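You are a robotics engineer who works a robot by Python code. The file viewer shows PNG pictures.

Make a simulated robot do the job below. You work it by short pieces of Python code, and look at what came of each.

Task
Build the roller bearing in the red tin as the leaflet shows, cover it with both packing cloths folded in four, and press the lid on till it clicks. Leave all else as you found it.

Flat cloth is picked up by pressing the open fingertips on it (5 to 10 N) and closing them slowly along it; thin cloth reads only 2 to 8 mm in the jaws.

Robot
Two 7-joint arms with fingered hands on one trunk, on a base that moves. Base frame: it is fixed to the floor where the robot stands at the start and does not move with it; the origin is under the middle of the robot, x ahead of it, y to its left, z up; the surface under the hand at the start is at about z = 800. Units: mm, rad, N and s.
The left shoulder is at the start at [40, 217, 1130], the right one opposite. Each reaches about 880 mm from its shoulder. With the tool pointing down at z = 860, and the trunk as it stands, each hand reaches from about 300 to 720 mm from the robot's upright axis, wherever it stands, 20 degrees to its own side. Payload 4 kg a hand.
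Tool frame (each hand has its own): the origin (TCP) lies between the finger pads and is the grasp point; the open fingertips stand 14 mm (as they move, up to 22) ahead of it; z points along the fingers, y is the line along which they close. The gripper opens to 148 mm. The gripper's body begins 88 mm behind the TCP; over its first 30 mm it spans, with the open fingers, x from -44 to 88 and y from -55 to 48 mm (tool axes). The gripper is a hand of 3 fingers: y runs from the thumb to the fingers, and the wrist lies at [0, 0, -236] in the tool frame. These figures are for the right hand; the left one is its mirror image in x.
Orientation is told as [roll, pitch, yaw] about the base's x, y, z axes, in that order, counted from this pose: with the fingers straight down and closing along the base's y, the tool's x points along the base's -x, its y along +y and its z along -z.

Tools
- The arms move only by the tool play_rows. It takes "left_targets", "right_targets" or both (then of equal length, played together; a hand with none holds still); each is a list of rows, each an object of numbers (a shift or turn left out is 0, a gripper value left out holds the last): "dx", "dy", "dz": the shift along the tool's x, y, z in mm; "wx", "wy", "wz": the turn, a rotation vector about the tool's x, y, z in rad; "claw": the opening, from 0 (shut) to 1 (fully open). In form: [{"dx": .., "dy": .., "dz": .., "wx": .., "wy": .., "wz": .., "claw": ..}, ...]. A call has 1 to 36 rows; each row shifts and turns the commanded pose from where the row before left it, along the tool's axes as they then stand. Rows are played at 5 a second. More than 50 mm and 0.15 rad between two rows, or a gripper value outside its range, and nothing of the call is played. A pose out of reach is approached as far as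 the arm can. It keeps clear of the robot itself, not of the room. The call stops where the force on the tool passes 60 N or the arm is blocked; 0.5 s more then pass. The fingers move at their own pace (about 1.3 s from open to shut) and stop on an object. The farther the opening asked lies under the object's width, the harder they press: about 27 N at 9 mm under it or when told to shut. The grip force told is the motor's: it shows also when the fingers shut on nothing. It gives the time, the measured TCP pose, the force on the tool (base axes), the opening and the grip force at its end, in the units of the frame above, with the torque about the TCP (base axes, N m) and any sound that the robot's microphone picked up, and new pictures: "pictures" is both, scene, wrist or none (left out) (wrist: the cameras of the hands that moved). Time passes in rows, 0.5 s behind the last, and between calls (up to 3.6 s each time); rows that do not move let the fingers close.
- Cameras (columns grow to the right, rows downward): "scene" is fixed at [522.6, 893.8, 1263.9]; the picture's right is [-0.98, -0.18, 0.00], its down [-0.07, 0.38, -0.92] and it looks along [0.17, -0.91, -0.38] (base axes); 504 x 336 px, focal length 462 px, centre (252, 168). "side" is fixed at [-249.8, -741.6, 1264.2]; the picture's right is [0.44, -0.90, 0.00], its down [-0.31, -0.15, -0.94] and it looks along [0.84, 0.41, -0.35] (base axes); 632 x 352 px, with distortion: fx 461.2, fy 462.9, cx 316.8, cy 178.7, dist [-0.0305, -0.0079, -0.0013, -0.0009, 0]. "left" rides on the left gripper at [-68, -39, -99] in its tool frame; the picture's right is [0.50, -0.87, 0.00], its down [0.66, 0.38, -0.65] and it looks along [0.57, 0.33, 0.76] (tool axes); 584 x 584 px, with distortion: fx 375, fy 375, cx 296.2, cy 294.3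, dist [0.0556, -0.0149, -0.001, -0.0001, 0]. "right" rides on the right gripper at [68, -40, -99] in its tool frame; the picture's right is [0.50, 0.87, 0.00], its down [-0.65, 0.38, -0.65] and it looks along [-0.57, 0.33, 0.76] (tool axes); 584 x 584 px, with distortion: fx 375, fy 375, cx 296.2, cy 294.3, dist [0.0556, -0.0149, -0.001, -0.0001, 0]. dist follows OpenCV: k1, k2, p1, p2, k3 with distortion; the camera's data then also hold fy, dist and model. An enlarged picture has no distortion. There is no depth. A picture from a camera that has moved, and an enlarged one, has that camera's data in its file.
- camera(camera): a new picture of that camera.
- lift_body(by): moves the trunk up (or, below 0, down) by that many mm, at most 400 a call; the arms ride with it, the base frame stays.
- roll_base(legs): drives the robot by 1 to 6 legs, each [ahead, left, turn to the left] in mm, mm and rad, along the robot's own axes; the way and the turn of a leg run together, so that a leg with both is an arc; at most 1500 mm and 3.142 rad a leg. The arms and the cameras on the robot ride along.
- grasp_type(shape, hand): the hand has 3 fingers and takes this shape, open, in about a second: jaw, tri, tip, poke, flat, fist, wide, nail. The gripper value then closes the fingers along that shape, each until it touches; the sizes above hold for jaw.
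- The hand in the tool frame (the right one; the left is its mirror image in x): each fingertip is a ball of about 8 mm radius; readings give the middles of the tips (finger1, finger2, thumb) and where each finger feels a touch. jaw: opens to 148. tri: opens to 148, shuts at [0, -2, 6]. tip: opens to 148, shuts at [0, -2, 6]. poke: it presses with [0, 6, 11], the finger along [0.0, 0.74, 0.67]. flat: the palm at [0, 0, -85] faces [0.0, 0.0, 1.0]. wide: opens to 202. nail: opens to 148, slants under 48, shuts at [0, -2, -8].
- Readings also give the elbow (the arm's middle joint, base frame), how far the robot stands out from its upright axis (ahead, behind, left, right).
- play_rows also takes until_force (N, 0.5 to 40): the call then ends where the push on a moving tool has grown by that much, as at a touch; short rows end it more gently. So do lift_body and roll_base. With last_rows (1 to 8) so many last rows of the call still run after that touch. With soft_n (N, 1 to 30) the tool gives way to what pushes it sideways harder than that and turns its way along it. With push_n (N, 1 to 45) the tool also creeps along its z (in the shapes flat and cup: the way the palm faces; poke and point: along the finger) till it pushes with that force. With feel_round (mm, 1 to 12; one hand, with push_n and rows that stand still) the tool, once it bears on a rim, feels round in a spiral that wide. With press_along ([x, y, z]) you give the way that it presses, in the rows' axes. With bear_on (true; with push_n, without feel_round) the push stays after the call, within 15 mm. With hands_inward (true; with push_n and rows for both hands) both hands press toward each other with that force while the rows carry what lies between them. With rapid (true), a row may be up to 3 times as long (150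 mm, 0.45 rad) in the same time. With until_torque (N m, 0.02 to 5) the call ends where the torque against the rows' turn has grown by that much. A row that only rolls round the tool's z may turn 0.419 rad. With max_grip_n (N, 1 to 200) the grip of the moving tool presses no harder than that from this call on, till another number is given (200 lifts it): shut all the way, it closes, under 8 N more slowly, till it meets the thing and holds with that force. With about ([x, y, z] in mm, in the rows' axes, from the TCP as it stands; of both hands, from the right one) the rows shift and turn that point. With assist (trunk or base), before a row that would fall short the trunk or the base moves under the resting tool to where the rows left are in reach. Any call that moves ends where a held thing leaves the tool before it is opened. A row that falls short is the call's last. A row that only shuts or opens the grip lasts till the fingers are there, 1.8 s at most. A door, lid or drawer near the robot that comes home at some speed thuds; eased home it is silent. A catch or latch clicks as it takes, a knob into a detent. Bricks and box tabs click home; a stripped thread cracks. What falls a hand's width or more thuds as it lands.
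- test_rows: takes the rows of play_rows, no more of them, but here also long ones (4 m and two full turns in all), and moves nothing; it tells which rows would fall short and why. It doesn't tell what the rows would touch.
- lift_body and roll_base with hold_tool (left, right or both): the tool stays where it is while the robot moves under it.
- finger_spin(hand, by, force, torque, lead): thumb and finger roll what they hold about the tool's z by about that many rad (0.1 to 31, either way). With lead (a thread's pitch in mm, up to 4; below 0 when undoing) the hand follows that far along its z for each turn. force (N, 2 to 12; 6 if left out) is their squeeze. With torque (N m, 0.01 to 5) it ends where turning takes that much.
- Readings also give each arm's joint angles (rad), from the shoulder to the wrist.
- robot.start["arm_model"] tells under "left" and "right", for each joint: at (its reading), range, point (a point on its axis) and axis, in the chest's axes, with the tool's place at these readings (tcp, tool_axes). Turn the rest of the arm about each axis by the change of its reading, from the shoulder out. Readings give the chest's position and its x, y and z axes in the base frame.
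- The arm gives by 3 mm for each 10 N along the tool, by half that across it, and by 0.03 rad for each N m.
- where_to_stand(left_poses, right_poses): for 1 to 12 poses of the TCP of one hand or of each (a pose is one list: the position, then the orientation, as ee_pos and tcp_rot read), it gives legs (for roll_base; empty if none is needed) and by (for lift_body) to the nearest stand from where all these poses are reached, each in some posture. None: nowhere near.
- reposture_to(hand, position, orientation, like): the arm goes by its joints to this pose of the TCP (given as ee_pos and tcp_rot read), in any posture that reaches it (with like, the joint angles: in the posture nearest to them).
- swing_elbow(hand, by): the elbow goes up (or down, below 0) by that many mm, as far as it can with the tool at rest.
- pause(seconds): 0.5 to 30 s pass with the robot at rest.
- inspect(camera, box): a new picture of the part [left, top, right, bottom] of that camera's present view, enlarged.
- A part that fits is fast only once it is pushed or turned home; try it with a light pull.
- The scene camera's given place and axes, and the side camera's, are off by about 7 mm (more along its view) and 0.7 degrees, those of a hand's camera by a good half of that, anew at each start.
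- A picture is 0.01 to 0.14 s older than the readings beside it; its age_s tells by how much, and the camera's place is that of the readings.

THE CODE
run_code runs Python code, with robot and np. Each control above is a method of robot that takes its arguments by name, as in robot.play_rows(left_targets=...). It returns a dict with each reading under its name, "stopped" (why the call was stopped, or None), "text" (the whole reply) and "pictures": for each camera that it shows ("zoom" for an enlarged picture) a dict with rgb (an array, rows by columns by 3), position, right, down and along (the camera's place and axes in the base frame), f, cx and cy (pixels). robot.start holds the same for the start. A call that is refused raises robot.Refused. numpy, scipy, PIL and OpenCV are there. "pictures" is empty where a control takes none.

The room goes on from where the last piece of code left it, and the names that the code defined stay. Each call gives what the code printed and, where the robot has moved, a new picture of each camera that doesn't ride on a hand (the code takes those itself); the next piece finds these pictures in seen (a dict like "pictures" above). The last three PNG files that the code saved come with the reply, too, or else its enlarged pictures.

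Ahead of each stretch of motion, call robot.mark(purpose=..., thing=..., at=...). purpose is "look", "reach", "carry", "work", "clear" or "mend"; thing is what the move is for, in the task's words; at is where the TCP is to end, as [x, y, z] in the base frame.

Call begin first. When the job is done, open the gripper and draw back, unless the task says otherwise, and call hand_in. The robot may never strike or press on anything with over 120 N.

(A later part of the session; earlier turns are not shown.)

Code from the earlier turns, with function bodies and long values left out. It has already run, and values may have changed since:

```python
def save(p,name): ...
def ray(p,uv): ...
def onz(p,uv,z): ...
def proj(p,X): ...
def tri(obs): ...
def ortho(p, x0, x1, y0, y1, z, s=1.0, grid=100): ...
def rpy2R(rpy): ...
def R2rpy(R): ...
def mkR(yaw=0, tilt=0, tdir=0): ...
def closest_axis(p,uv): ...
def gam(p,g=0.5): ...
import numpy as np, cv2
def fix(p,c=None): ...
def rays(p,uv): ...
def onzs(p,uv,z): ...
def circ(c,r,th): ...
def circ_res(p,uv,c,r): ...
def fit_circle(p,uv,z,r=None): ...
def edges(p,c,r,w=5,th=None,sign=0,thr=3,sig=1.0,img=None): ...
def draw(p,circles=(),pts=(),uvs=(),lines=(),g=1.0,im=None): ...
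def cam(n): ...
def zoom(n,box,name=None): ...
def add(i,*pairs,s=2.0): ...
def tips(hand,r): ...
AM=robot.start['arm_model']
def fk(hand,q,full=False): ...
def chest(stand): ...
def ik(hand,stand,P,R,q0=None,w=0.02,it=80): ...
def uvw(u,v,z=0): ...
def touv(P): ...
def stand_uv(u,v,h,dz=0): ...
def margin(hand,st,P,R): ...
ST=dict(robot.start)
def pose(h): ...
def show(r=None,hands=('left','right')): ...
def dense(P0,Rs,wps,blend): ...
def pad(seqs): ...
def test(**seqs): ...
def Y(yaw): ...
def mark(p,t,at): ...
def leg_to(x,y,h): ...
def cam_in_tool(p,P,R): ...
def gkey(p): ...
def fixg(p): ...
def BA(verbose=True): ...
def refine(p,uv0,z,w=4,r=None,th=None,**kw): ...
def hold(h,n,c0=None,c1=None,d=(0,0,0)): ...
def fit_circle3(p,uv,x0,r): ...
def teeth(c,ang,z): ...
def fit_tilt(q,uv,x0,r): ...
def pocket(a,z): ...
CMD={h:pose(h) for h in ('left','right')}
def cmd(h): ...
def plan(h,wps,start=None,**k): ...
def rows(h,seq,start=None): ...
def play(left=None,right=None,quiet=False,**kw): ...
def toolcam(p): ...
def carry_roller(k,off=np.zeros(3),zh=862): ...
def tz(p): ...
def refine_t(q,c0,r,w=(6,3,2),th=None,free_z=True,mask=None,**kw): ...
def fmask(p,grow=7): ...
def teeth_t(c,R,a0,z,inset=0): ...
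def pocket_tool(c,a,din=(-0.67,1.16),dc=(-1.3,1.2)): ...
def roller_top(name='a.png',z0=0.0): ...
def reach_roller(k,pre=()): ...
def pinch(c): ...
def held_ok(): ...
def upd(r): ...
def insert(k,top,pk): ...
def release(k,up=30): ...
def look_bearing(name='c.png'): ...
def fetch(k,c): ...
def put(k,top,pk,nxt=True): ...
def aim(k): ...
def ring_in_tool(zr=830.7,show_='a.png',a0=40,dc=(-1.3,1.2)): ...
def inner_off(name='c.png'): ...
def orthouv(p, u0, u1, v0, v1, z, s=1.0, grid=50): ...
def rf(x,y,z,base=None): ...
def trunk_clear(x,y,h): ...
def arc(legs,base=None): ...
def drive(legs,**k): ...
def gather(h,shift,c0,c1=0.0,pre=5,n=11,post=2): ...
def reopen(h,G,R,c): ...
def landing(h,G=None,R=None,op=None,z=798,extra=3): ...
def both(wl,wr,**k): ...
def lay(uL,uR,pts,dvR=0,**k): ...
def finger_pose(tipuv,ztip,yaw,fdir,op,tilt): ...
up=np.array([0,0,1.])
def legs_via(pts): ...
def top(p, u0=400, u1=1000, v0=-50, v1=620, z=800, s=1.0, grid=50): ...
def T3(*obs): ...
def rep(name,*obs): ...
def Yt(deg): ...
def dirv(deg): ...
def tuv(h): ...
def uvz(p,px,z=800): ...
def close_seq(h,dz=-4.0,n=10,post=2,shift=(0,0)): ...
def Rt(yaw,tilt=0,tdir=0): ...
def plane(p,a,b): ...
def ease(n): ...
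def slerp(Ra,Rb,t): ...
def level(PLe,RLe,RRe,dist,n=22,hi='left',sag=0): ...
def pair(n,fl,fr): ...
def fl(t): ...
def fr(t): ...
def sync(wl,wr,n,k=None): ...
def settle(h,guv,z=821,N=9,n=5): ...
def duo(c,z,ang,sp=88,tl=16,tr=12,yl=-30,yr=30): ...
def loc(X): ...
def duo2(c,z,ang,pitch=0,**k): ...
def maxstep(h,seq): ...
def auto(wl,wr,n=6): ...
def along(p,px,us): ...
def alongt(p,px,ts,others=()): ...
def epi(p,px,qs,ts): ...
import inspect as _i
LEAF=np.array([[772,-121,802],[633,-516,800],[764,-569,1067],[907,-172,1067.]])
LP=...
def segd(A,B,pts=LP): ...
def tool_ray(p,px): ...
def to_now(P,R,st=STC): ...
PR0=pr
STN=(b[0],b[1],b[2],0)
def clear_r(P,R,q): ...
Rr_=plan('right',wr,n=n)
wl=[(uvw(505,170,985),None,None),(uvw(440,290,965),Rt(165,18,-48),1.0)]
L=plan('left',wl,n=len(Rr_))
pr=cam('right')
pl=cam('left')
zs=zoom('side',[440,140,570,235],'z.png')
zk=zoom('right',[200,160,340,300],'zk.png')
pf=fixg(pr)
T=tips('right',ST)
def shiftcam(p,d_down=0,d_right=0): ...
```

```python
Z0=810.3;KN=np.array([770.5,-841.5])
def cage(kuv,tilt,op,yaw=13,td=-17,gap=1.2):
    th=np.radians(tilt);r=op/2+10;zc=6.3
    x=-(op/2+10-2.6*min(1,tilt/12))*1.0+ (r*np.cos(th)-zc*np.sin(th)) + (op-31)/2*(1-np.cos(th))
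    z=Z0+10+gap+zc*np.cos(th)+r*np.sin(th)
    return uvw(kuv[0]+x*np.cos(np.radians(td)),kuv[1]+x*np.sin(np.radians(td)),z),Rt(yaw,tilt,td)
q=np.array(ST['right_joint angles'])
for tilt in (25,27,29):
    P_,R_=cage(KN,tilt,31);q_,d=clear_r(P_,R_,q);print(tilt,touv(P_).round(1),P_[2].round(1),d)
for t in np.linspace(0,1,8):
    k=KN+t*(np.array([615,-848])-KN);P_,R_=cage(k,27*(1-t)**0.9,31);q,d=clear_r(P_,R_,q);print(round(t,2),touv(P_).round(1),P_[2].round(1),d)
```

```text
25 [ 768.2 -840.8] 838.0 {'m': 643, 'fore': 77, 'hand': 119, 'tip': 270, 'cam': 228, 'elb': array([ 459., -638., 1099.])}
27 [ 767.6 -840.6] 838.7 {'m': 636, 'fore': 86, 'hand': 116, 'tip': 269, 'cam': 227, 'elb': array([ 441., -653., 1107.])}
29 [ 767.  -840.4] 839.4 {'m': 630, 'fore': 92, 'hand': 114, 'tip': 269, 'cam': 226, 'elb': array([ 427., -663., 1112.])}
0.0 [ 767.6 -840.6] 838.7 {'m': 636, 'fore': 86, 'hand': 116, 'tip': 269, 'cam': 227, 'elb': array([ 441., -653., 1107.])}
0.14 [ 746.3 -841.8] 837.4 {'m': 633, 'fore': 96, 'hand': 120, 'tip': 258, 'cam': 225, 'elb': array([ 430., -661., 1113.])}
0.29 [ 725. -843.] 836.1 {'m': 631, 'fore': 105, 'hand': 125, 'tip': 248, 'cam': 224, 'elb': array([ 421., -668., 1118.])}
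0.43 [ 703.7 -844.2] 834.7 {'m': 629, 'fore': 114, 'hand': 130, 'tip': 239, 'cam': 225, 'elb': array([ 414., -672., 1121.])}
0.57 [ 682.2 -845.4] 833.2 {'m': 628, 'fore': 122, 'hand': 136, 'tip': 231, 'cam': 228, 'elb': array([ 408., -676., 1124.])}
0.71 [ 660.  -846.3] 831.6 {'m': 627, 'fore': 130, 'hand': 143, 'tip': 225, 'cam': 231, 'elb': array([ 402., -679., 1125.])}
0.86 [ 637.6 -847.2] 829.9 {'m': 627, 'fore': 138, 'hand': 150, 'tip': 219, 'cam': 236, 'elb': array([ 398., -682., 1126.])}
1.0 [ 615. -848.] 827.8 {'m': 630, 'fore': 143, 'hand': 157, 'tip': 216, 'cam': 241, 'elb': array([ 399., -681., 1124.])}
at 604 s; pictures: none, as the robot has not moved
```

```python
P1,R1=cage(KN,27.5,45,gap=2.5);P2,R2=cage(KN,27.5,31)
off=pose('right')[0]-cmd('right')[0];print('off',off.round(1))
a=plan('right',[(P1,R1,45/148)],n=6)
seq=list(a)+[(P1+(P2-P1)*t,R2,(45-14*t)/148) for t in (0.35,0.7,1,1)]
CMD['right']=(pose('right')[0],CMD['right'][1])
r=test(right=seq)
mark('reach','lid (its knob)',P2)
r=play(right=seq,until_force=6,max_grip_n=5)
print(tuv('right'),[k for k in r if 'touch' in k], [r[k] for k in r if 'touch' in k])
pr=cam('right');save(pr,'r.png')
zs=zoom('side',[470,160,545,215],'z.png')
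```

```text
off [0.  2.1 0.7]
10 rows: every row is in reach
right fingertips at the last pose, as now bent (base frame): [[875.0, -689.0, 816.0], [926.0, -664.0, 841.0], [919.0, -726.0, 841.0]]
t 607.0 stopped None base [199.7, -110.2, 0.184] chest [202.6, -107.7, 1133.4] [('right_touch', [[12.7, 8.0, 1.5], [-12.3, 6.5, 4.0], [0.2, -14.0, 4.8]])]
  right [905.1, -691.4, 839.0] [-0.258, -0.407, 0.462] F [-0.3, 0.9, 0.1] T [0.01, 0.0, -0.02] w 31.9 gf 3.5 q [1.491, 0.986, -1.937, 0.499, 2.34, -1.007, -2.121] elb [548.2, -557.5, 1105.2]
   meas-cmd right [0.9 0.  0.1]
[ 768.4 -840.7  839. ] ['right_touch'] [[[12.7, 8.0, 1.5], [-12.3, 6.5, 4.0], [0.2, -14.0, 4.8]]]
at 607 s; pictures: scene, side, r.png, z.png
```

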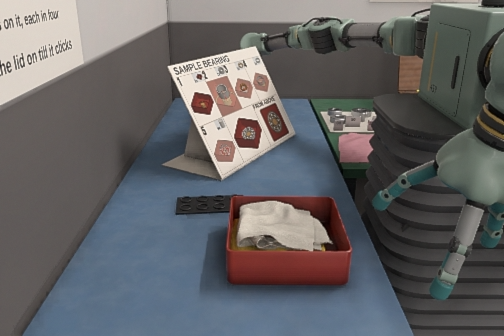

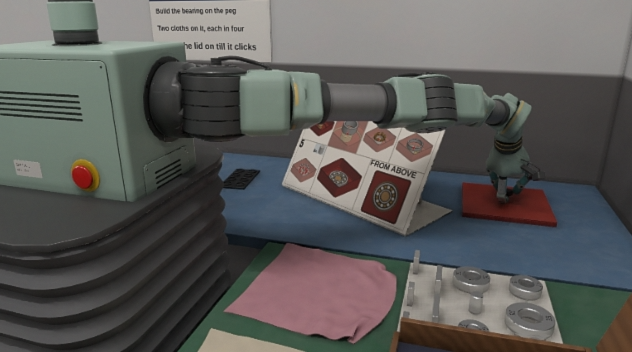

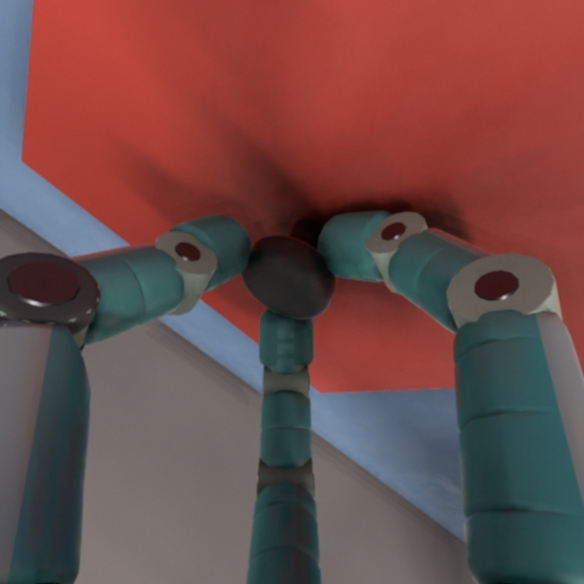

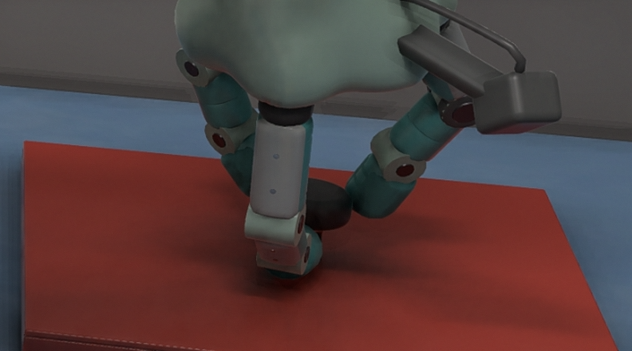

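```python
K1=np.array([617,-849.]);seq=[];q=np.array(ST['right_joint angles'])
for t in ease(14):
    tl=27.5*max(0,1-t/0.96)**1.0;op=31 if t<0.25 else 34.5
    P_,R_=cage(KN+t*(K1-KN),tl,op,gap=1.4);seq.append((P_,R_,op/148))
    q,d=clear_r(P_,R_,q);print(round(t,2),round(tl,1),touv(P_).round(1),P_[2].round(1),d['m'],d['fore'])
r=test(right=seq)
mark('work','lid (slide it nearer by its knob)',seq[-1][0])
r=play(right=seq)
print(tuv('right'), r.get('right_touch'))
pr=cam('right');save(pr,'r.png')
zs=zoom('side',[430,150,590,270],'z.png')
```

```text
0.03 26.5 [ 762.4 -840.9] 838.7 634 89
0.09 25.0 [ 754.9 -841.4] 838.2 634 92
0.15 23.2 [ 745.4 -842.1] 837.5 633 96
0.23 20.9 [ 734.1 -842.8] 836.7 633 100
0.31 18.5 [ 721.5 -843.6] 836.3 633 105
0.41 15.9 [ 708.1 -844.5] 835.2 633 109
0.5 13.2 [ 694.2 -845.4] 834.0 634 114
0.59 10.5 [ 680.  -846.2] 832.9 634 119
0.69 7.9 [ 665.9 -846.8] 831.7 634 123
0.77 5.4 [ 652.6 -847.4] 830.5 635 127
0.85 3.2 [ 640.6 -848. ] 829.5 635 131
0.91 1.3 [ 630.3 -848.4] 828.6 635 134
0.97 0.0 [ 622.3 -848.7] 828.0 635 137
1.0 0.0 [ 617. -849.] 828.0 632 142
14 rows: every row is in reach
right fingertips at the last pose, as now bent (base frame): [[737.0, -726.0, 823.0], [771.0, -711.0, 823.0], [766.0, -747.0, 823.0]]
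t 610.4 stopped None base [199.7, -110.2, 0.184] chest [202.4, -107.9, 1133.4] []
  right [758.3, -727.8, 826.9] [0.003, -0.003, 0.405] F [-1.1, -0.1, 0.5] T [0.0, 0.0, 0.05] w 32.6 gf 0.1 q [1.524, 1.107, -1.923, 0.539, 2.391, -1.616, -1.918] elb [517.5, -591.1, 1116.6]
   meas-cmd right [ 0.7 -1.5 -1.1]
[ 617.5 -850.6  826.9] None
at 610 s; pictures: scene, side, r.png, z.png
```

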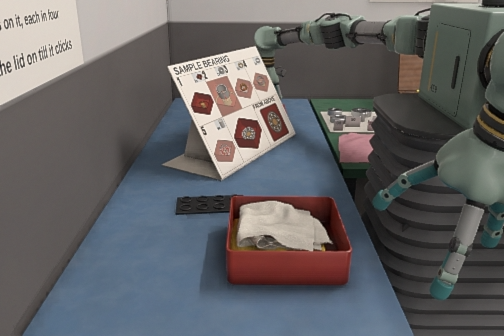

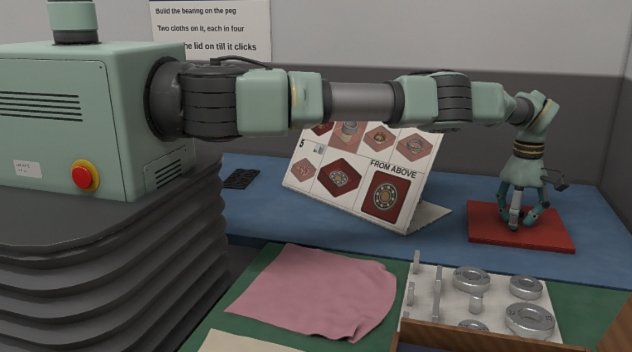

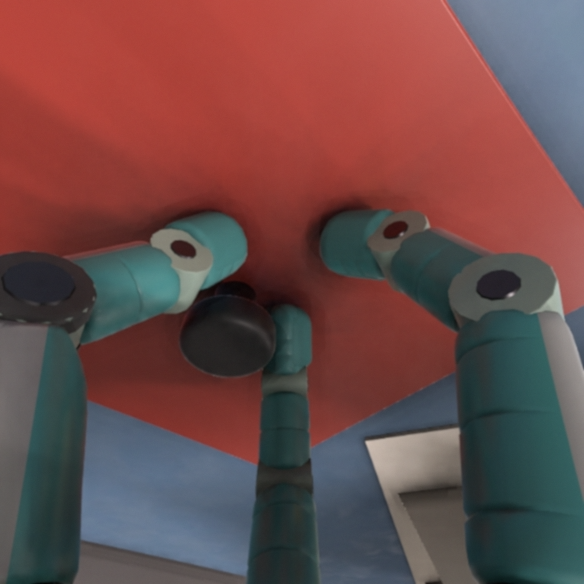

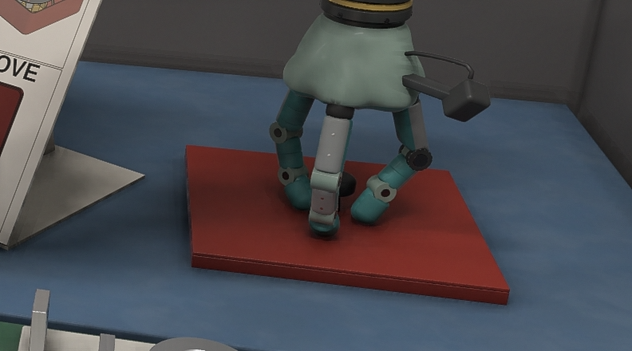

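```python
zk=zoom('right',[160,260,300,400],'zk.png')
P_,R_=pose('right')
for z0 in (809.5,811):
    print(z0,[uvz(pr,px,z0).round(1) for px in [(444,0),(584,210),(88,401),(256,463),(312,447),(455,373)]])
```

```text
809.5 [array([ 538. , -870.8]), array([ 537.1, -791.2]), array([ 748.1, -863.7]), array([ 744.2, -759. ]), array([ 706.7, -746.9]), array([ 611. , -746.5])]
811 [array([ 538.3, -871.2]), array([ 537.4, -792.7]), array([ 745.6, -864.2]), array([ 741.7, -760.9]), array([ 704.7, -749. ]), array([ 610.2, -748.6])]
at 610 s; pictures: zk.png
```

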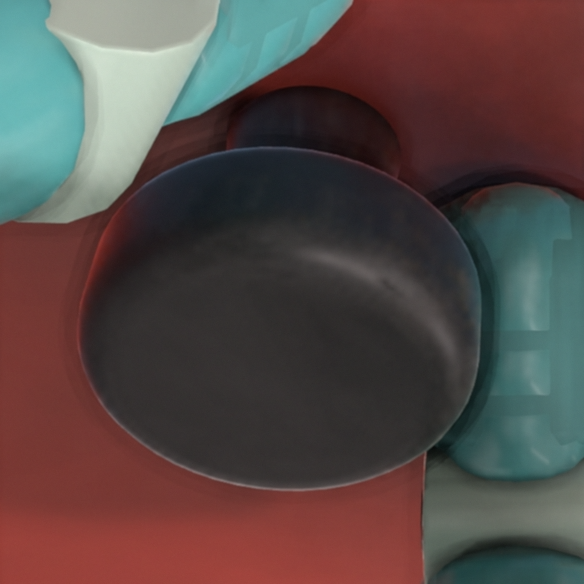

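```python
def cfit(k,pxs,z):
    pts=np.array([uvz(k,px,z) for px in pxs]);A=np.c_[2*pts,np.ones(len(pts))];s=np.linalg.lstsq(A,(pts**2).sum(1),rcond=None)[0];return s[:2].round(1),np.sqrt(s[2]+s[:2]@s[:2]).round(1)
for z in (834,836,838): print('top',z,cfit(zk,[(80,350),(105,410),(180,466),(290,490),(400,465),(462,412)],z))
for z in (826,828): print('low',z,cfit(zk,[(110,220),(170,170),(270,146),(380,170),(455,225)],z))
print('foot',cfit(zk,[(229,140),(250,102),(310,86),(372,108),(400,160)],810))
KN2=np.array([641.3,-850.3])
Pc=uvw(KN2[0],KN2[1],829.8);Rc_=Rt(13,4,-48)
print(margin('right',STN,Pc,Rc_))
CMD['right']=(pose('right')[0],CMD['right'][1]);P0,R0_=cmd('right')
seq=[(P0+up*1.5,R0_,46/148)]
for t in (0.2,0.5,0.8,1.0): seq.append((P0+(Pc-P0)*t+up*2.0*(1-0.5*t),slerp(R0_,Rc_,t),46/148))
seq+=[(Pc+up*0.5,Rc_,36/148),(Pc,Rc_,27/148),(Pc,Rc_,18/148),(Pc,Rc_,18/148)]
r=test(right=seq)
mark('mend','lid (centre the grip on its knob)',Pc)
r=play(right=seq,max_grip_n=4)
print(tuv('right'), r.get('right_touch'))
pr=cam('right');save(pr,'r.png')
zs=zoom('side',[455,180,585,260],'z.png')
```

```text
top 834 (array([ 645.3, -850.3]), np.float64(16.0))
top 836 (array([ 643.3, -851.5]), np.float64(15.6))
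top 838 (array([ 641.3, -852.6]), np.float64(15.2))
low 826 (array([ 644.2, -850.8]), np.float64(16.4))
low 828 (array([ 642.3, -851.9]), np.float64(16.1))
foot (array([ 642.5, -851.9]), np.float64(7.9))
631.7578535548496
9 rows: every row is in reach
right fingertips at the last pose, as now bent (base frame): [[760.0, -721.0, 824.0], [796.0, -705.0, 825.0], [791.0, -744.0, 827.0]]
t 613.5 stopped None base [199.7, -110.2, 0.184] chest [202.6, -108.1, 1133.4] [('right_touch', [[11.9, 6.0, -2.4], [-13.6, 7.2, -1.1], [0.1, -17.3, -0.4]])]
  right [781.4, -723.4, 830.7] [-0.057, -0.032, 0.406] F [0.4, 0.0, 0.1] T [0.01, -0.02, 0.0] w 27.3 gf 3.4 q [1.534, 1.089, -1.918, 0.562, 2.32, -1.536, -1.904] elb [523.5, -583.1, 1114.8]
   meas-cmd right [-0.3 -0.1  0.9]
[ 641.  -850.3  830.7] [[11.9, 6.0, -2.4], [-13.6, 7.2, -1.1], [0.1, -17.3, -0.4]]
at 614 s; pictures: scene, side, r.png, z.png
```

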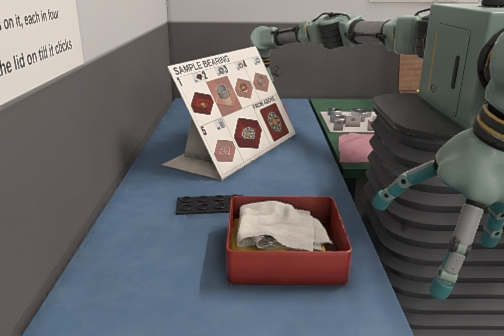

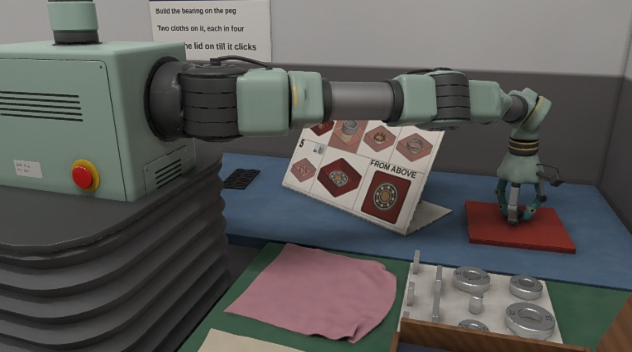

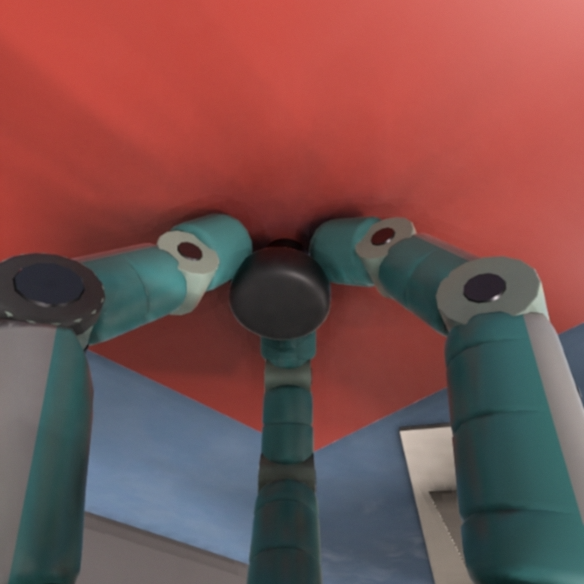

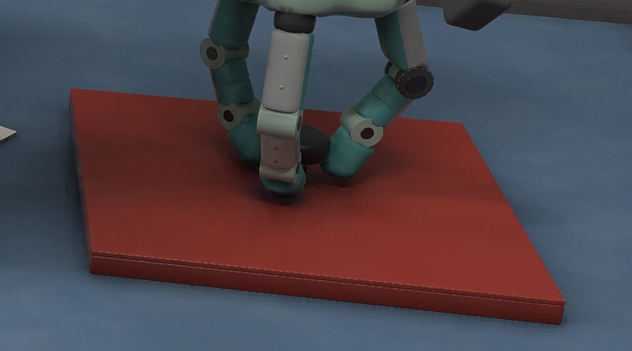

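```python
CMD['right']=(pose('right')[0],CMD['right'][1]);P0,R0_=cmd('right');Pe=uvw(619,-850,827.0);Re=Rt(13)
seq=[(P0+(Pe-P0)*t,slerp(R0_,Re,t),None) for t in ease(4)]
mark('work','lid (level grip on its knob)',Pe)
r=play(right=seq,quiet=True);print(tuv('right'),r.get('right_touch'),ST['right_contact_force'],ST['right_grip_width'])
P0,R0_=cmd('right')
r=play(right=[(P0,R0_,None)]*2+[(P0,R0_,0.0)]*3,push_n=5,max_grip_n=20)
print(tuv('right'), r.get('right_touch'),ST['right_fingertips'])
pr=cam('right');save(pr,'r.png')
zs=zoom('side',[455,180,585,260],'z.png')
```

```text
[ 618.4 -849.1  826.4] [None, [-12.6, 5.8, -3.3], [0.0, -19.8, 6.1]] [1.2, 0.6, 1.1] 25.1
t 616.3 stopped None base [199.7, -110.2, 0.184] chest [201.9, -107.7, 1133.4] [('right_touch', [[7.0, 5.2, 1.1], [-7.7, 5.4, 3.8], [0.4, -16.0, 1.4]])]
  right [759.0, -726.4, 825.7] [0.0, -0.003, 0.405] F [-0.1, -0.5, 4.1] T [0.0, -0.06, -0.01] w 23.0 gf 19.8 q [1.501, 1.094, -1.89, 0.515, 2.379, -1.62, -1.925] elb [521.8, -583.8, 1114.1]
   meas-cmd right [0. 0. 0.]
[ 618.4 -849.3  825.7] [[7.0, 5.2, 1.1], [-7.7, 5.4, 3.8], [0.4, -16.0, 1.4]] [[12.0, 6.3, 2.8], [-11.0, 6.2, 3.2], [0.3, -14.7, 2.8]]
at 616 s; pictures: scene, side, r.png, z.png
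```

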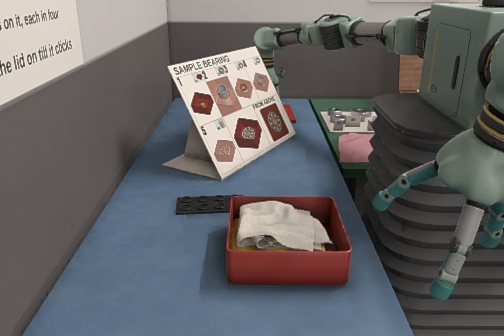

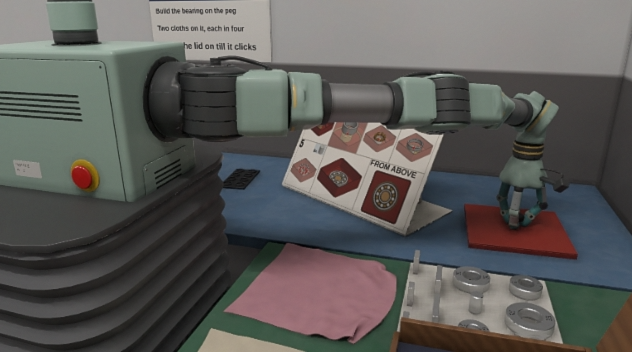

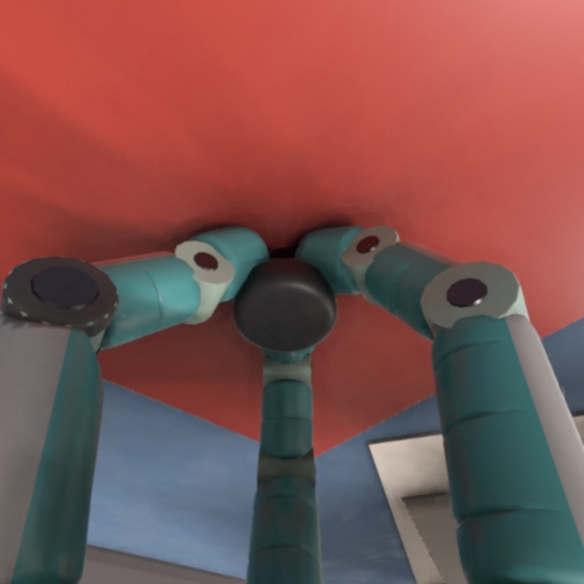

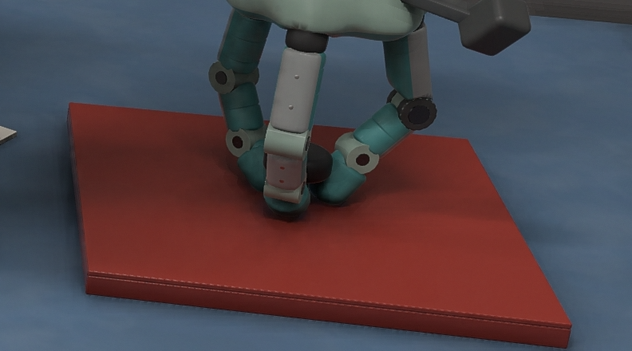

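```python
LIDREF=pr;GRIP=pose('right')
tl=zoom('left',[125,170,395,440],'tl.png');ts=zoom('scene',[215,185,365,290],'ts.png')
CMD['right']=(pose('right')[0],Rt(13))
wr=[(uvw(612,-848,865),None,None),(uvw(505,-800,950),None,None),(uvw(470,-660,990),None,None),(uvw(548,-430,1000),None,None),(uvw(596,-150,960),None,None),(uvw(604,63,930),None,None)]
seq=plan('right',wr,v=40,acc=9)
g=np.linspace(-103,103,9);LID=np.array([(a,b_,c) for a in g for b_ in g for c in (-27,-16) if max(abs(a),abs(b_))>100])
STRUT=np.array([LEAF[2]+t*(uvw(698,-715,799)-LEAF[2]) for t in np.linspace(0,1,20)])
OB=np.r_[LP,STRUT];q=np.array(ST['right_joint angles'])
for p,R_,c in seq:
    u,v=touv(p);pts=np.array([uvw(u+a,v+b_,p[2]+c_) for a,b_,c_ in LID])
    dl=np.linalg.norm(pts[:,None]-OB[None],axis=2).min()
    uv=np.array([touv(x) for x in pts]);dx=np.maximum(0,uv[:,0]-292);dy=np.maximum(0,np.abs(uv[:,1]+144)-48);dt=(np.hypot(dx,dy)-130).min()
    q,d=clear_r(p,R_,q);print(round(u),round(v),round(p[2]),'leaf',round(dl),'trunk',round(dt),d['m'],d['fore'],d['hand'])
r=test(right=seq)
```

```text
617 -849 832 leaf 32 trunk 467 632 143 157
613 -848 847 leaf 32 trunk 464 627 148 157
603 -844 868 leaf 31 trunk 457 616 157 156
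581 -834 890 leaf 22 trunk 440 594 166 156
552 -821 913 leaf 28 trunk 419 567 180 159
523 -805 936 leaf 48 trunk 396 539 198 161
502 -778 954 leaf 18 trunk 365 506 210 155
491 -742 967 leaf 6 trunk 327 473 215 146
481 -705 977 leaf 16 trunk 289 440 224 143
477 -667 986 leaf 22 trunk 251 409 235 147
481 -628 991 leaf 21 trunk 214 386 243 150
493 -591 993 leaf 9 trunk 182 370 249 156
506 -553 995 leaf 3 trunk 151 358 256 163
519 -516 996 leaf 11 trunk 123 351 263 171
532 -479 998 leaf 18 trunk 99 348 270 178
543 -441 998 leaf 26 trunk 78 348 272 186
552 -402 996 leaf 35 trunk 61 349 265 194
559 -364 991 leaf 44 trunk 48 351 255 204
566 -325 985 leaf 53 trunk 44 358 248 213
573 -287 980 leaf 62 trunk 48 369 246 222
579 -248 974 leaf 71 trunk 54 383 246 231
586 -210 969 leaf 80 trunk 61 401 249 240
592 -171 963 leaf 89 trunk 67 422 253 250
596 -132 957 leaf 101 trunk 71 443 261 263
598 -93 952 leaf 118 trunk 73 466 271 283
600 -54 946 leaf 144 trunk 75 490 285 306
601 -15 941 leaf 174 trunk 76 516 301 332
602 17 936 leaf 200 trunk 78 538 318 355
603 41 933 leaf 220 trunk 81 556 331 372
604 56 931 leaf 233 trunk 84 567 341 383
604 63 930 leaf 239 trunk 86 572 345 388
31 rows: every row is in reach
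right fingertips at the last pose, as now bent (base frame): [[572.0, 170.0, 925.0], [591.0, 180.0, 925.0], [590.0, 155.0, 925.0]]
at 616 s; pictures: scene, side, tl.png, ts.png
```

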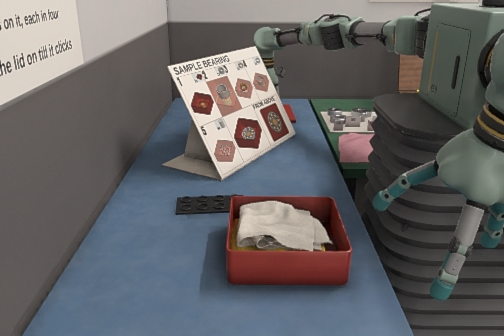

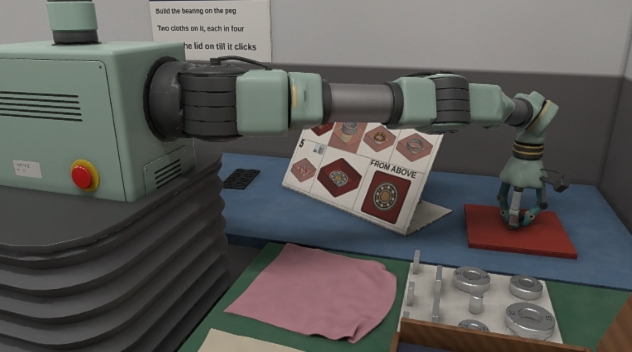

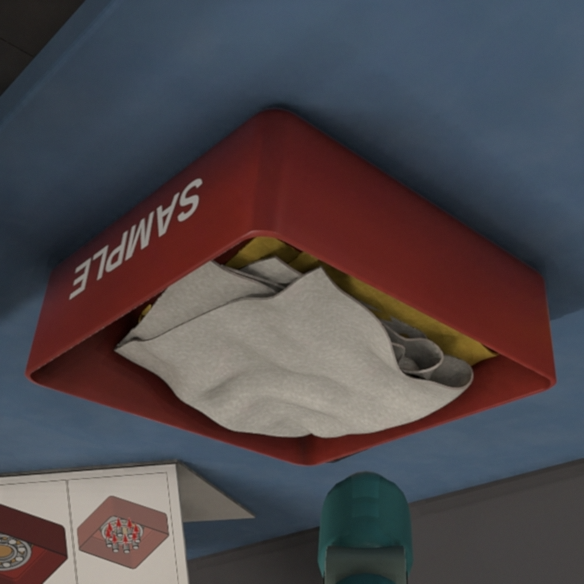

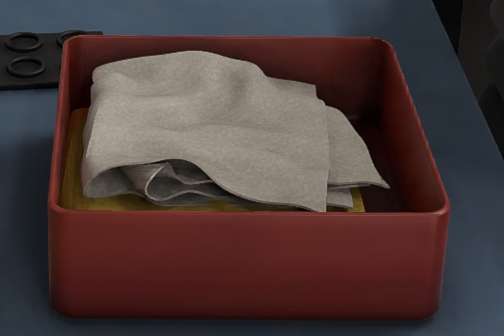

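```python
from scipy.spatial import cKDTree
from scipy.interpolate import CubicSpline
from scipy.optimize import minimize
OBuv=np.array([np.r_[touv(x),x[2]] for x in OB]);KT=cKDTree(OBuv)
g=np.linspace(-103,103,15);LID=np.array([(a,b_,-22) for a in g for b_ in g if max(abs(a),abs(b_))>100])
c0,Rc0=chest(STN);SH=c0+Rc0@np.array(AM['right']['point'][1]);SH=np.r_[touv(SH),SH[2]]
A0=np.r_[touv(pose('right')[0]),pose('right')[0][2]];A1=A0+np.array([-5,-4,32]);B1=np.array([604,63,925.]);B0=np.array([603,15,950.])
def path(x,n=60):
    W=np.r_[[A0,A1],x.reshape(-1,3),[B0,B1]];s=np.r_[0,np.cumsum(np.linalg.norm(np.diff(W,axis=0),axis=1))]
    return CubicSpline(s/s[-1],W,bc_type='natural')(np.linspace(0,1,n))
def evalp(Pp):
    pts=Pp[:,None]+LID[None];dl=KT.query(pts.reshape(-1,3))[0].reshape(len(Pp),-1).min(1)-6
    dx=np.maximum(0,pts[...,0]-292);dy=np.maximum(0,np.abs(pts[...,1]+144)-48);dt=(np.hypot(dx,dy)-130).min(1)
    m=np.linalg.norm(Pp+[0,0,236]-SH,axis=1);return dl,dt,m
def cost(x):
    Pp=path(x);dl,dt,m=evalp(Pp);need=np.minimum(55,25+0.5*(Pp[:,2]-826))
    d=np.diff(Pp,axis=0)
    return np.linalg.norm(d,axis=1).sum()+0.3*(np.maximum(0,need-dl)**2).sum()+0.3*(np.maximum(0,55-dt)**2).sum()+0.3*(np.maximum(0,335-m)**2).sum()+0.3*(np.maximum(0,m-633)**2).sum()+0.6*(np.diff(d,axis=0)**2).sum()
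res=[minimize(cost,np.array(x0,float).ravel(),method='Powell',options=dict(maxiter=12)) for x0 in ([[480,-850,960],[450,-620,1060],[560,-280,1050]],[[560,-850,1000],[540,-650,1130],[590,-280,1090]])]
for s in res: print(round(s.fun),s.x.reshape(-1,3).round())
xb=min(res,key=lambda s:s.fun).x;Pp=path(xb,30);dl,dt,m=evalp(Pp);print(np.c_[Pp,dl,dt,m].round())
```

```text
1417 [[ 539. -885.  944.]
 [ 440. -723. 1042.]
 [ 583. -318. 1027.]]
1427 [[ 529. -885.  948.]
 [ 457. -620. 1057.]
 [ 591. -299. 1021.]]
[[ 618. -849.  826.   26.  468.  633.]
 [ 611. -855.  865.   35.  470.  630.]
 [ 590. -869.  899.   51.  476.  628.]
 [ 560. -882.  927.   68.  480.  622.]
 [ 529. -884.  952.   81.  474.  609.]
 [ 501. -869.  975.   85.  454.  586.]
 [ 478. -841.  996.   69.  422.  554.]
 [ 459. -804. 1015.   54.  383.  517.]
 [ 446. -761. 1031.   63.  339.  480.]
 [ 440. -717. 1043.   74.  295.  444.]
 [ 440. -675. 1052.   77.  253.  414.]
 [ 446. -634. 1057.   74.  213.  390.]
 [ 457. -594. 1060.   65.  176.  371.]
 [ 472. -556. 1060.   55.  142.  358.]
 [ 489. -518. 1057.   57.  112.  351.]
 [ 508. -481. 1054.   57.   88.  349.]
 [ 527. -444. 1048.   56.   69.  353.]
 [ 546. -407. 1042.   55.   58.  360.]
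 [ 564. -369. 1036.   56.   54.  371.]
 [ 579. -331. 1029.   58.   57.  383.]
 [ 590. -292. 1023.   63.   65.  397.]
 [ 598. -252. 1017.   72.   73.  411.]
 [ 602. -211. 1011.   83.   77.  426.]
 [ 605. -170. 1004.   96.   80.  442.]
 [ 605. -129.  996.  110.   80.  460.]
 [ 605.  -89.  987.  129.   80.  479.]
 [ 604.  -49.  975.  154.   79.  500.]
 [ 603.  -11.  961.  181.   78.  522.]
 [ 603.   27.  944.  207.   79.  546.]
 [ 604.   63.  925.  233.   86.  572.]]
at 616 s; pictures: none, as the robot has not moved
```

```python
from scipy.ndimage import map_coordinates, gaussian_filter
from scipy.optimize import least_squares
def redness(p):
    a=p['rgb'].astype(float);return gaussian_filter((a[...,0]-a[...,2])/(a.sum(2)+30),0.8)
def edge_pts(img,A,B,w=6,n=14,sign=0,t0=0.12,t1=0.88):
    A=np.array(A,float);B=np.array(B,float);d=(B-A)/np.linalg.norm(B-A);nr=np.array([-d[1],d[0]]);out=[]
    s=np.arange(-w,w+0.01,0.25)
    for t in np.linspace(t0,t1,n):
        C=A+t*(B-A);pr_=np.mean([map_coordinates(img,[(C[1]+k*d[1]+s*nr[1]),(C[0]+k*d[0]+s*nr[0])],order=1,mode='nearest') for k in (-3,-1.5,0,1.5,3)],0)
        gk=np.gradient(pr_);gk=np.abs(gk) if sign==0 else gk*sign;i=gk.argmax();wt=np.maximum(0,gk-0.5*gk[i])*(np.abs(s-s[i])<2)
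        out.append(C+nr*(s@wt/wt.sum()))
    return np.array(out)
il=redness(tl);is_=redness(ts)
E={}
E['l_right']=edge_pts(il,(27,380),(303,465));E['l_back']=edge_pts(il,(315,464),(556,386),t0=0.2)
E['s_right']=edge_pts(is_,(75,35),(385,37),t0=0.15);E['s_front']=edge_pts(is_,(393,42),(449,203));E['s_back']=edge_pts(is_,(64,42),(49,203),t0=0.35)
for k,e in E.items():
    p=tl if k[0]=='l' else ts;uv=np.array([uvz(p,px,863.5) for px in e]);ax=1 if 'right' in k else 0
    c=np.polyfit(uv[:,1-ax]-(604 if ax else 63),uv[:,ax],1);print(k,c.round(4),np.std(uv[:,ax]-np.polyval(c,uv[:,1-ax]-(604 if ax else 63))).round(2))
for nm,p,pxs in [('l front in',tl,[(80,350),(230,250)]),('l left in',tl,[(310,250),(520,368)]),('s left in',ts,[(100,210),(400,212)])]:
    print(nm,[uvz(p,px,863.5).round(1) for px in pxs])
for nm,p,pxs in [('l front bot',tl,[(70,255),(240,123)]),('l left bot',tl,[(310,122),(520,257)]),('s left bot',ts,[(100,319),(400,319)])]:
    print(nm,[uvz(p,px,799).round(1) for px in pxs])
t1=top(tl,480,730,-60,190,863.5,3,20)
```

```text
l_right [  0.005 -41.406] 0.07
l_back [ -0.001 708.08 ] 0.22
s_right [ -0.021 -34.887] 0.27
s_front [ -0.001 504.338] 0.07
s_back [  0.006 705.022] 0.06
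l front in [array([515.2,  12.5]), array([511.8, 137.4])]
l left in [array([533.3, 159.9]), array([676.9, 154.5])]
s left in [array([678.5, 161.7]), array([530.4, 163.8])]
l front bot [array([510.1, -15.3]), array([509.7, 136.2])]
l left bot [array([530.2, 158.3]), array([679.5, 159. ])]
s left bot [array([679.2, 162.6]), array([525.9, 162.9])]
at 616 s; pictures: none, as the robot has not moved
```

```python
B1=np.array([607,61,910.]);B0=np.array([606,18,942.])
Pp=path(xb,600);s=np.r_[0,np.cumsum(np.linalg.norm(np.diff(Pp,axis=0),axis=1))];Ltot=s[-1]
st=[8,16,25,33,40];n_mid=int(np.ceil((Ltot-2*sum(st))/44));steps=st+[(Ltot-2*sum(st))/n_mid]*n_mid+st[::-1]
sk=np.cumsum(steps);W=np.array([np.interp(sk,s,Pp[:,i]) for i in range(3)]).T
seq=[(uvw(*w),Rt(13),None) for w in W];print(len(seq),Ltot,steps[6]);dl,dt,m=evalp(W);print(dl.round(),dt.min(),m.min(),m.max(),W[-6:].round())
r=test(right=seq)
```

```text
33 1224.8144591013383 42.64410691744949
[ 27.  30.  38.  51.  66.  80.  85.  68.  54.  62.  73.  77.  75.  67.  55.  57.  57.  56.  55.  55.  58.  64.  73.  85.  98. 112. 133. 158. 182.
 200. 213. 222. 226.] 54.401072035960254 348.8302079735339 632.367197150436 [[607. -43. 973.]
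 [606.  -6. 957.]
 [606.  22. 939.]
 [606.  42. 925.]
 [607.  55. 915.]
 [607.  61. 910.]]
33 rows: right hand would fall short: row 23, 24, 25, 26, 27, 28, 29, 30, 31, 32, 33 (row 23: joint 1, 2 at its end (1 is at the shoulder); short by 17.0 mm and 0.0 rad; another posture of the arm reaches the last pose; with assist the robot looks for a place from which the rows are in reach)
right fingertips at the last pose, as now bent (base frame): [[575.0, 169.0, 905.0], [595.0, 178.0, 905.0], [594.0, 154.0, 905.0]]
at 616 s; pictures: scene, side
```

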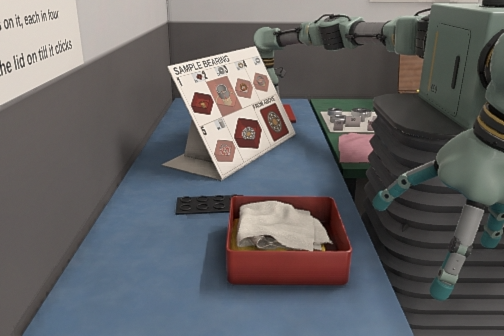

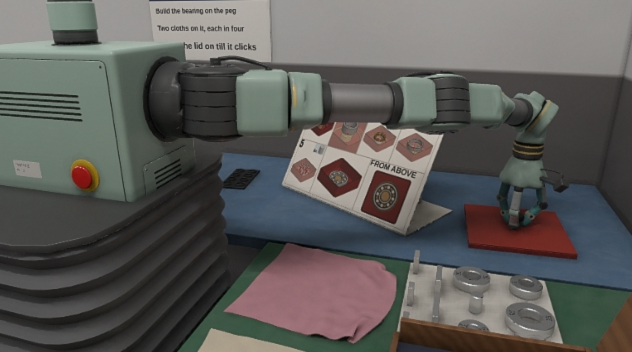

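```python
def rows_of(x,vmax=44):
    Pp=path(x,600);s=np.r_[0,np.cumsum(np.linalg.norm(np.diff(Pp,axis=0),axis=1))];Ltot=s[-1]
    st=[8,16,25,33,40];n_mid=int(np.ceil((Ltot-2*sum(st))/vmax));steps=st+[(Ltot-2*sum(st))/n_mid]*n_mid+st[::-1]
    sk=np.cumsum(steps);return np.array([np.interp(sk,s,Pp[:,i]) for i in range(3)]).T
cands={}
for zmax in (1020,990,960,930):
    def cost2(x):
        Pp=path(x);dl,dt,m=evalp(Pp);need=np.minimum(48,25+0.5*(Pp[:,2]-826));d=np.diff(Pp,axis=0)
        return np.linalg.norm(d,axis=1).sum()+0.3*(np.maximum(0,need-dl)**2).sum()+0.3*(np.maximum(0,45-dt)**2).sum()+0.3*(np.maximum(0,305-m)**2).sum()+0.3*(np.maximum(0,m-633)**2).sum()+0.6*(np.diff(d,axis=0)**2).sum()+0.3*(np.maximum(0,Pp[:,2]-zmax)**2).sum()
    s=minimize(cost2,np.array([[520,-880,920],[420,-690,zmax-5],[560,-330,zmax-5]],float).ravel(),method='Powell',options=dict(maxiter=12))
    W=rows_of(s.x);dl,dt,m=evalp(W);cands[zmax]=W
    print(zmax,round(s.fun),len(W),dl[4:].min().round(),dt.min().round(),m.min().round(),s.x.reshape(-1,3).round().tolist())
    r=test(right=[(uvw(*w),Rt(13),None) for w in W])
```

```text
1020 1346 32 46.0 44.0 326.0 [[589.0, -866.0, 903.0], [444.0, -779.0, 994.0], [565.0, -336.0, 1012.0]]
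32 rows: right hand would fall short: row 22, 23, 24, 25, 26, 27, 28, 29, 30, 31, 32 (row 22: joint 1, 2 at its end (1 is at the shoulder); short by 14.0 mm and 0.0 rad; another posture of the arm reaches the last pose; with assist the robot looks for a place from which the rows are in reach)
right fingertips at the last pose, as now bent (base frame): [[575.0, 169.0, 905.0], [595.0, 178.0, 905.0], [594.0, 154.0, 905.0]]
990 1396 32 45.0 40.0 303.0 [[596.0, -865.0, 894.0], [427.0, -765.0, 977.0], [576.0, -306.0, 990.0]]
32 rows: every row is in reach
right fingertips at the last pose, as now bent (base frame): [[575.0, 169.0, 905.0], [595.0, 178.0, 905.0], [593.0, 154.0, 905.0]]
960 2500 34 37.0 32.0 295.0 [[347.0, -823.0, 903.0], [426.0, -571.0, 963.0], [578.0, -247.0, 955.0]]
34 rows: every row is in reach
right fingertips at the last pose, as now bent (base frame): [[575.0, 169.0, 905.0], [595.0, 178.0, 905.0], [594.0, 154.0, 905.0]]
930 5334 47 26.0 25.0 289.0 [[242.0, -872.0, 515.0], [414.0, -584.0, 915.0], [585.0, -184.0, 919.0]]
47 rows: every row is in reach
right fingertips at the last pose, as now bent (base frame): [[590.0, -196.0, 915.0], [610.0, -186.0, 915.0], [608.0, -211.0, 915.0]]
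at 616 s; pictures: scene, side
```

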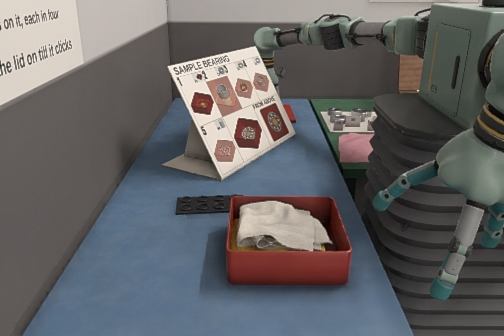

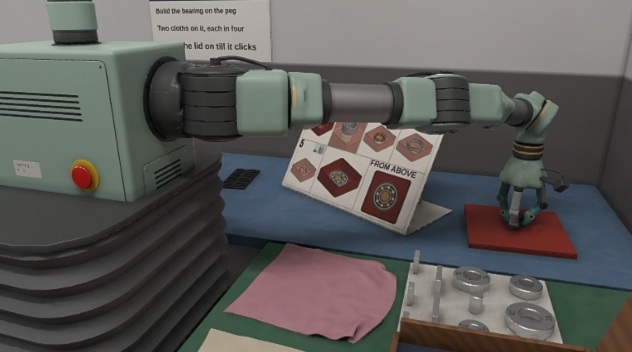

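```python
W=cands[990];print(W.round().tolist())
seq=[(uvw(*w),Rt(13),None) for w in W]
mark('carry','lid',seq[-1][0])
r=play(right=seq)
print(tuv('right'), r.get('right_touch'),ST['right_fingertips'])
pr=cam('right');save(pr,'r.png')
ll=zoom('left',[110,190,410,490],'ll.png');ls=zoom('scene',[205,150,375,295],'ls.png')
```

```text
[[618.0, -850.0, 834.0], [615.0, -852.0, 849.0], [608.0, -858.0, 873.0], [592.0, -866.0, 900.0], [562.0, -865.0, 926.0], [526.0, -852.0, 946.0], [491.0, -830.0, 959.0], [459.0, -803.0, 968.0], [431.0, -771.0, 976.0], [411.0, -733.0, 981.0], [403.0, -690.0, 986.0], [407.0, -647.0, 989.0], [419.0, -606.0, 990.0], [436.0, -566.0, 991.0], [456.0, -528.0, 991.0], [478.0, -490.0, 991.0], [500.0, -453.0, 990.0], [522.0, -416.0, 990.0], [543.0, -378.0, 989.0], [562.0, -339.0, 989.0], [578.0, -299.0, 990.0], [590.0, -257.0, 991.0], [599.0, -215.0, 991.0], [604.0, -172.0, 991.0], [606.0, -129.0, 988.0], [607.0, -86.0, 982.0], [607.0, -44.0, 971.0], [606.0, -7.0, 956.0], [606.0, 22.0, 939.0], [606.0, 42.0, 925.0], [607.0, 55.0, 915.0], [607.0, 61.0, 910.0]]
t 624.1 stopped None base [199.7, -110.2, 0.184] chest [203.4, -103.8, 1137.0] [('right_touch', [[5.4, 5.1, 0.6], [-8.7, 5.2, 3.8], [0.8, -14.8, 1.9]])]
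  right [587.7, 166.7, 908.6] [0.0, 0.0, 0.405] F [-0.7, 0.6, -1.3] T [-0.02, 0.02, -0.01] w 21.6 gf 20.0 q [1.518, -0.314, -1.471, 1.196, 2.162, -2.037, 0.386] elb [586.6, -114.5, 1124.0]
   meas-cmd right [ 1.1 -0.8 -1.4]
[607.9  60.  908.6] [[5.4, 5.1, 0.6], [-8.7, 5.2, 3.8], [0.8, -14.8, 1.9]] [[10.3, 7.5, 2.5], [-10.6, 7.0, 4.2], [0.1, -13.8, 2.9]]
at 624 s; pictures: scene, side, r.png, ll.png, ls.png
```

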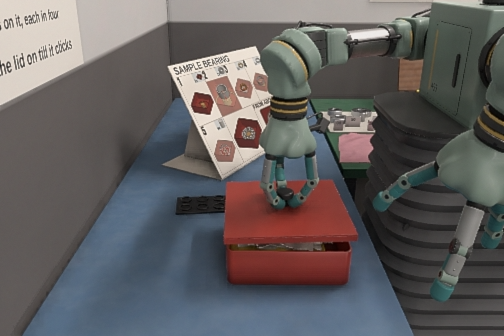

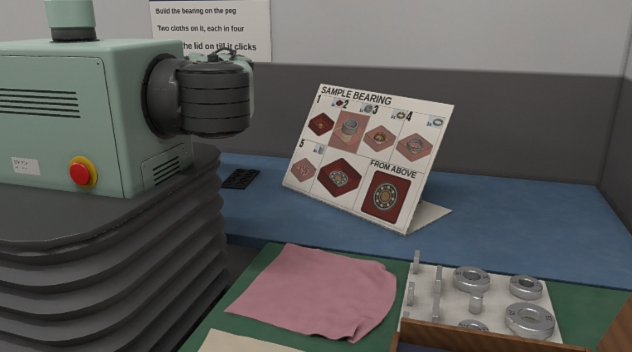

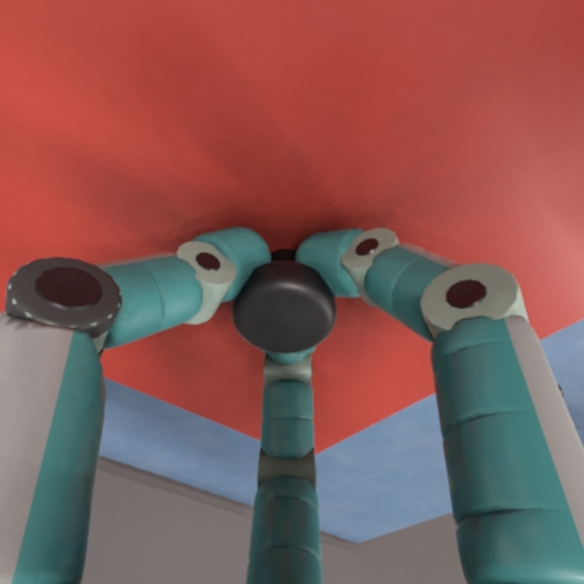

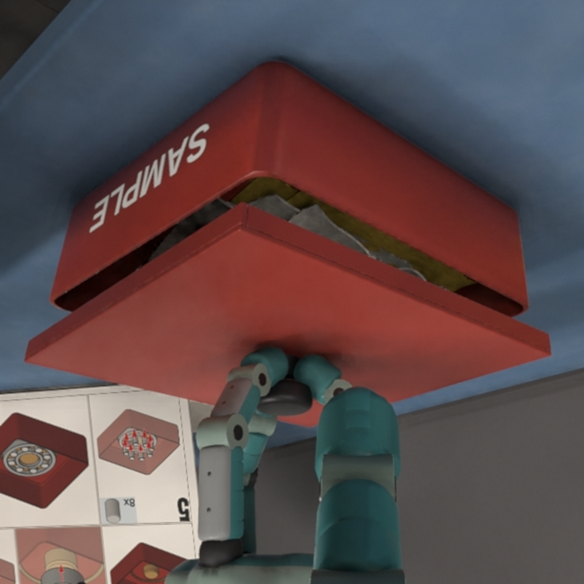

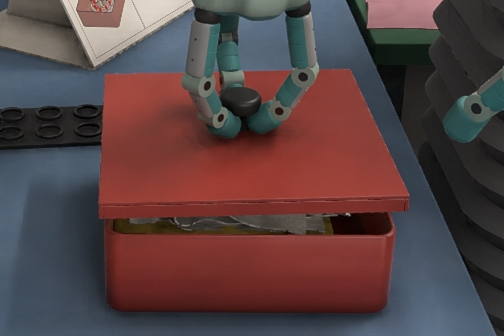

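```python
from PIL import Image
def mosaic(ps,name,cols=2):
    ims=[p['rgb'] for p in ps];h,w=ims[0].shape[:2];rows=(len(ims)+cols-1)//cols
    M=np.zeros((rows*h,cols*w,3),np.uint8)
    for i,a in enumerate(ims): M[i//cols*h:i//cols*h+h,i%cols*w:i%cols*w+w]=a
    Image.fromarray(M).save(name)
def zq(c,box): return robot.inspect(camera=c,box=box)['pictures']['zoom']
tl2=zq('left',[125,170,395,440])
cl_=[zq('left',b) for b in ([105,305,195,395],[195,250,285,340],[330,315,420,405],[235,360,325,450])]
cs_=[zq('scene',b) for b in ([205,220,280,270],[300,220,375,270],[205,165,280,215],[295,162,370,212])]
mosaic(cl_,'cl.png');mosaic(cs_,'cs.png')
```

```text
at 624 s; pictures: cl.png, cs.png
```

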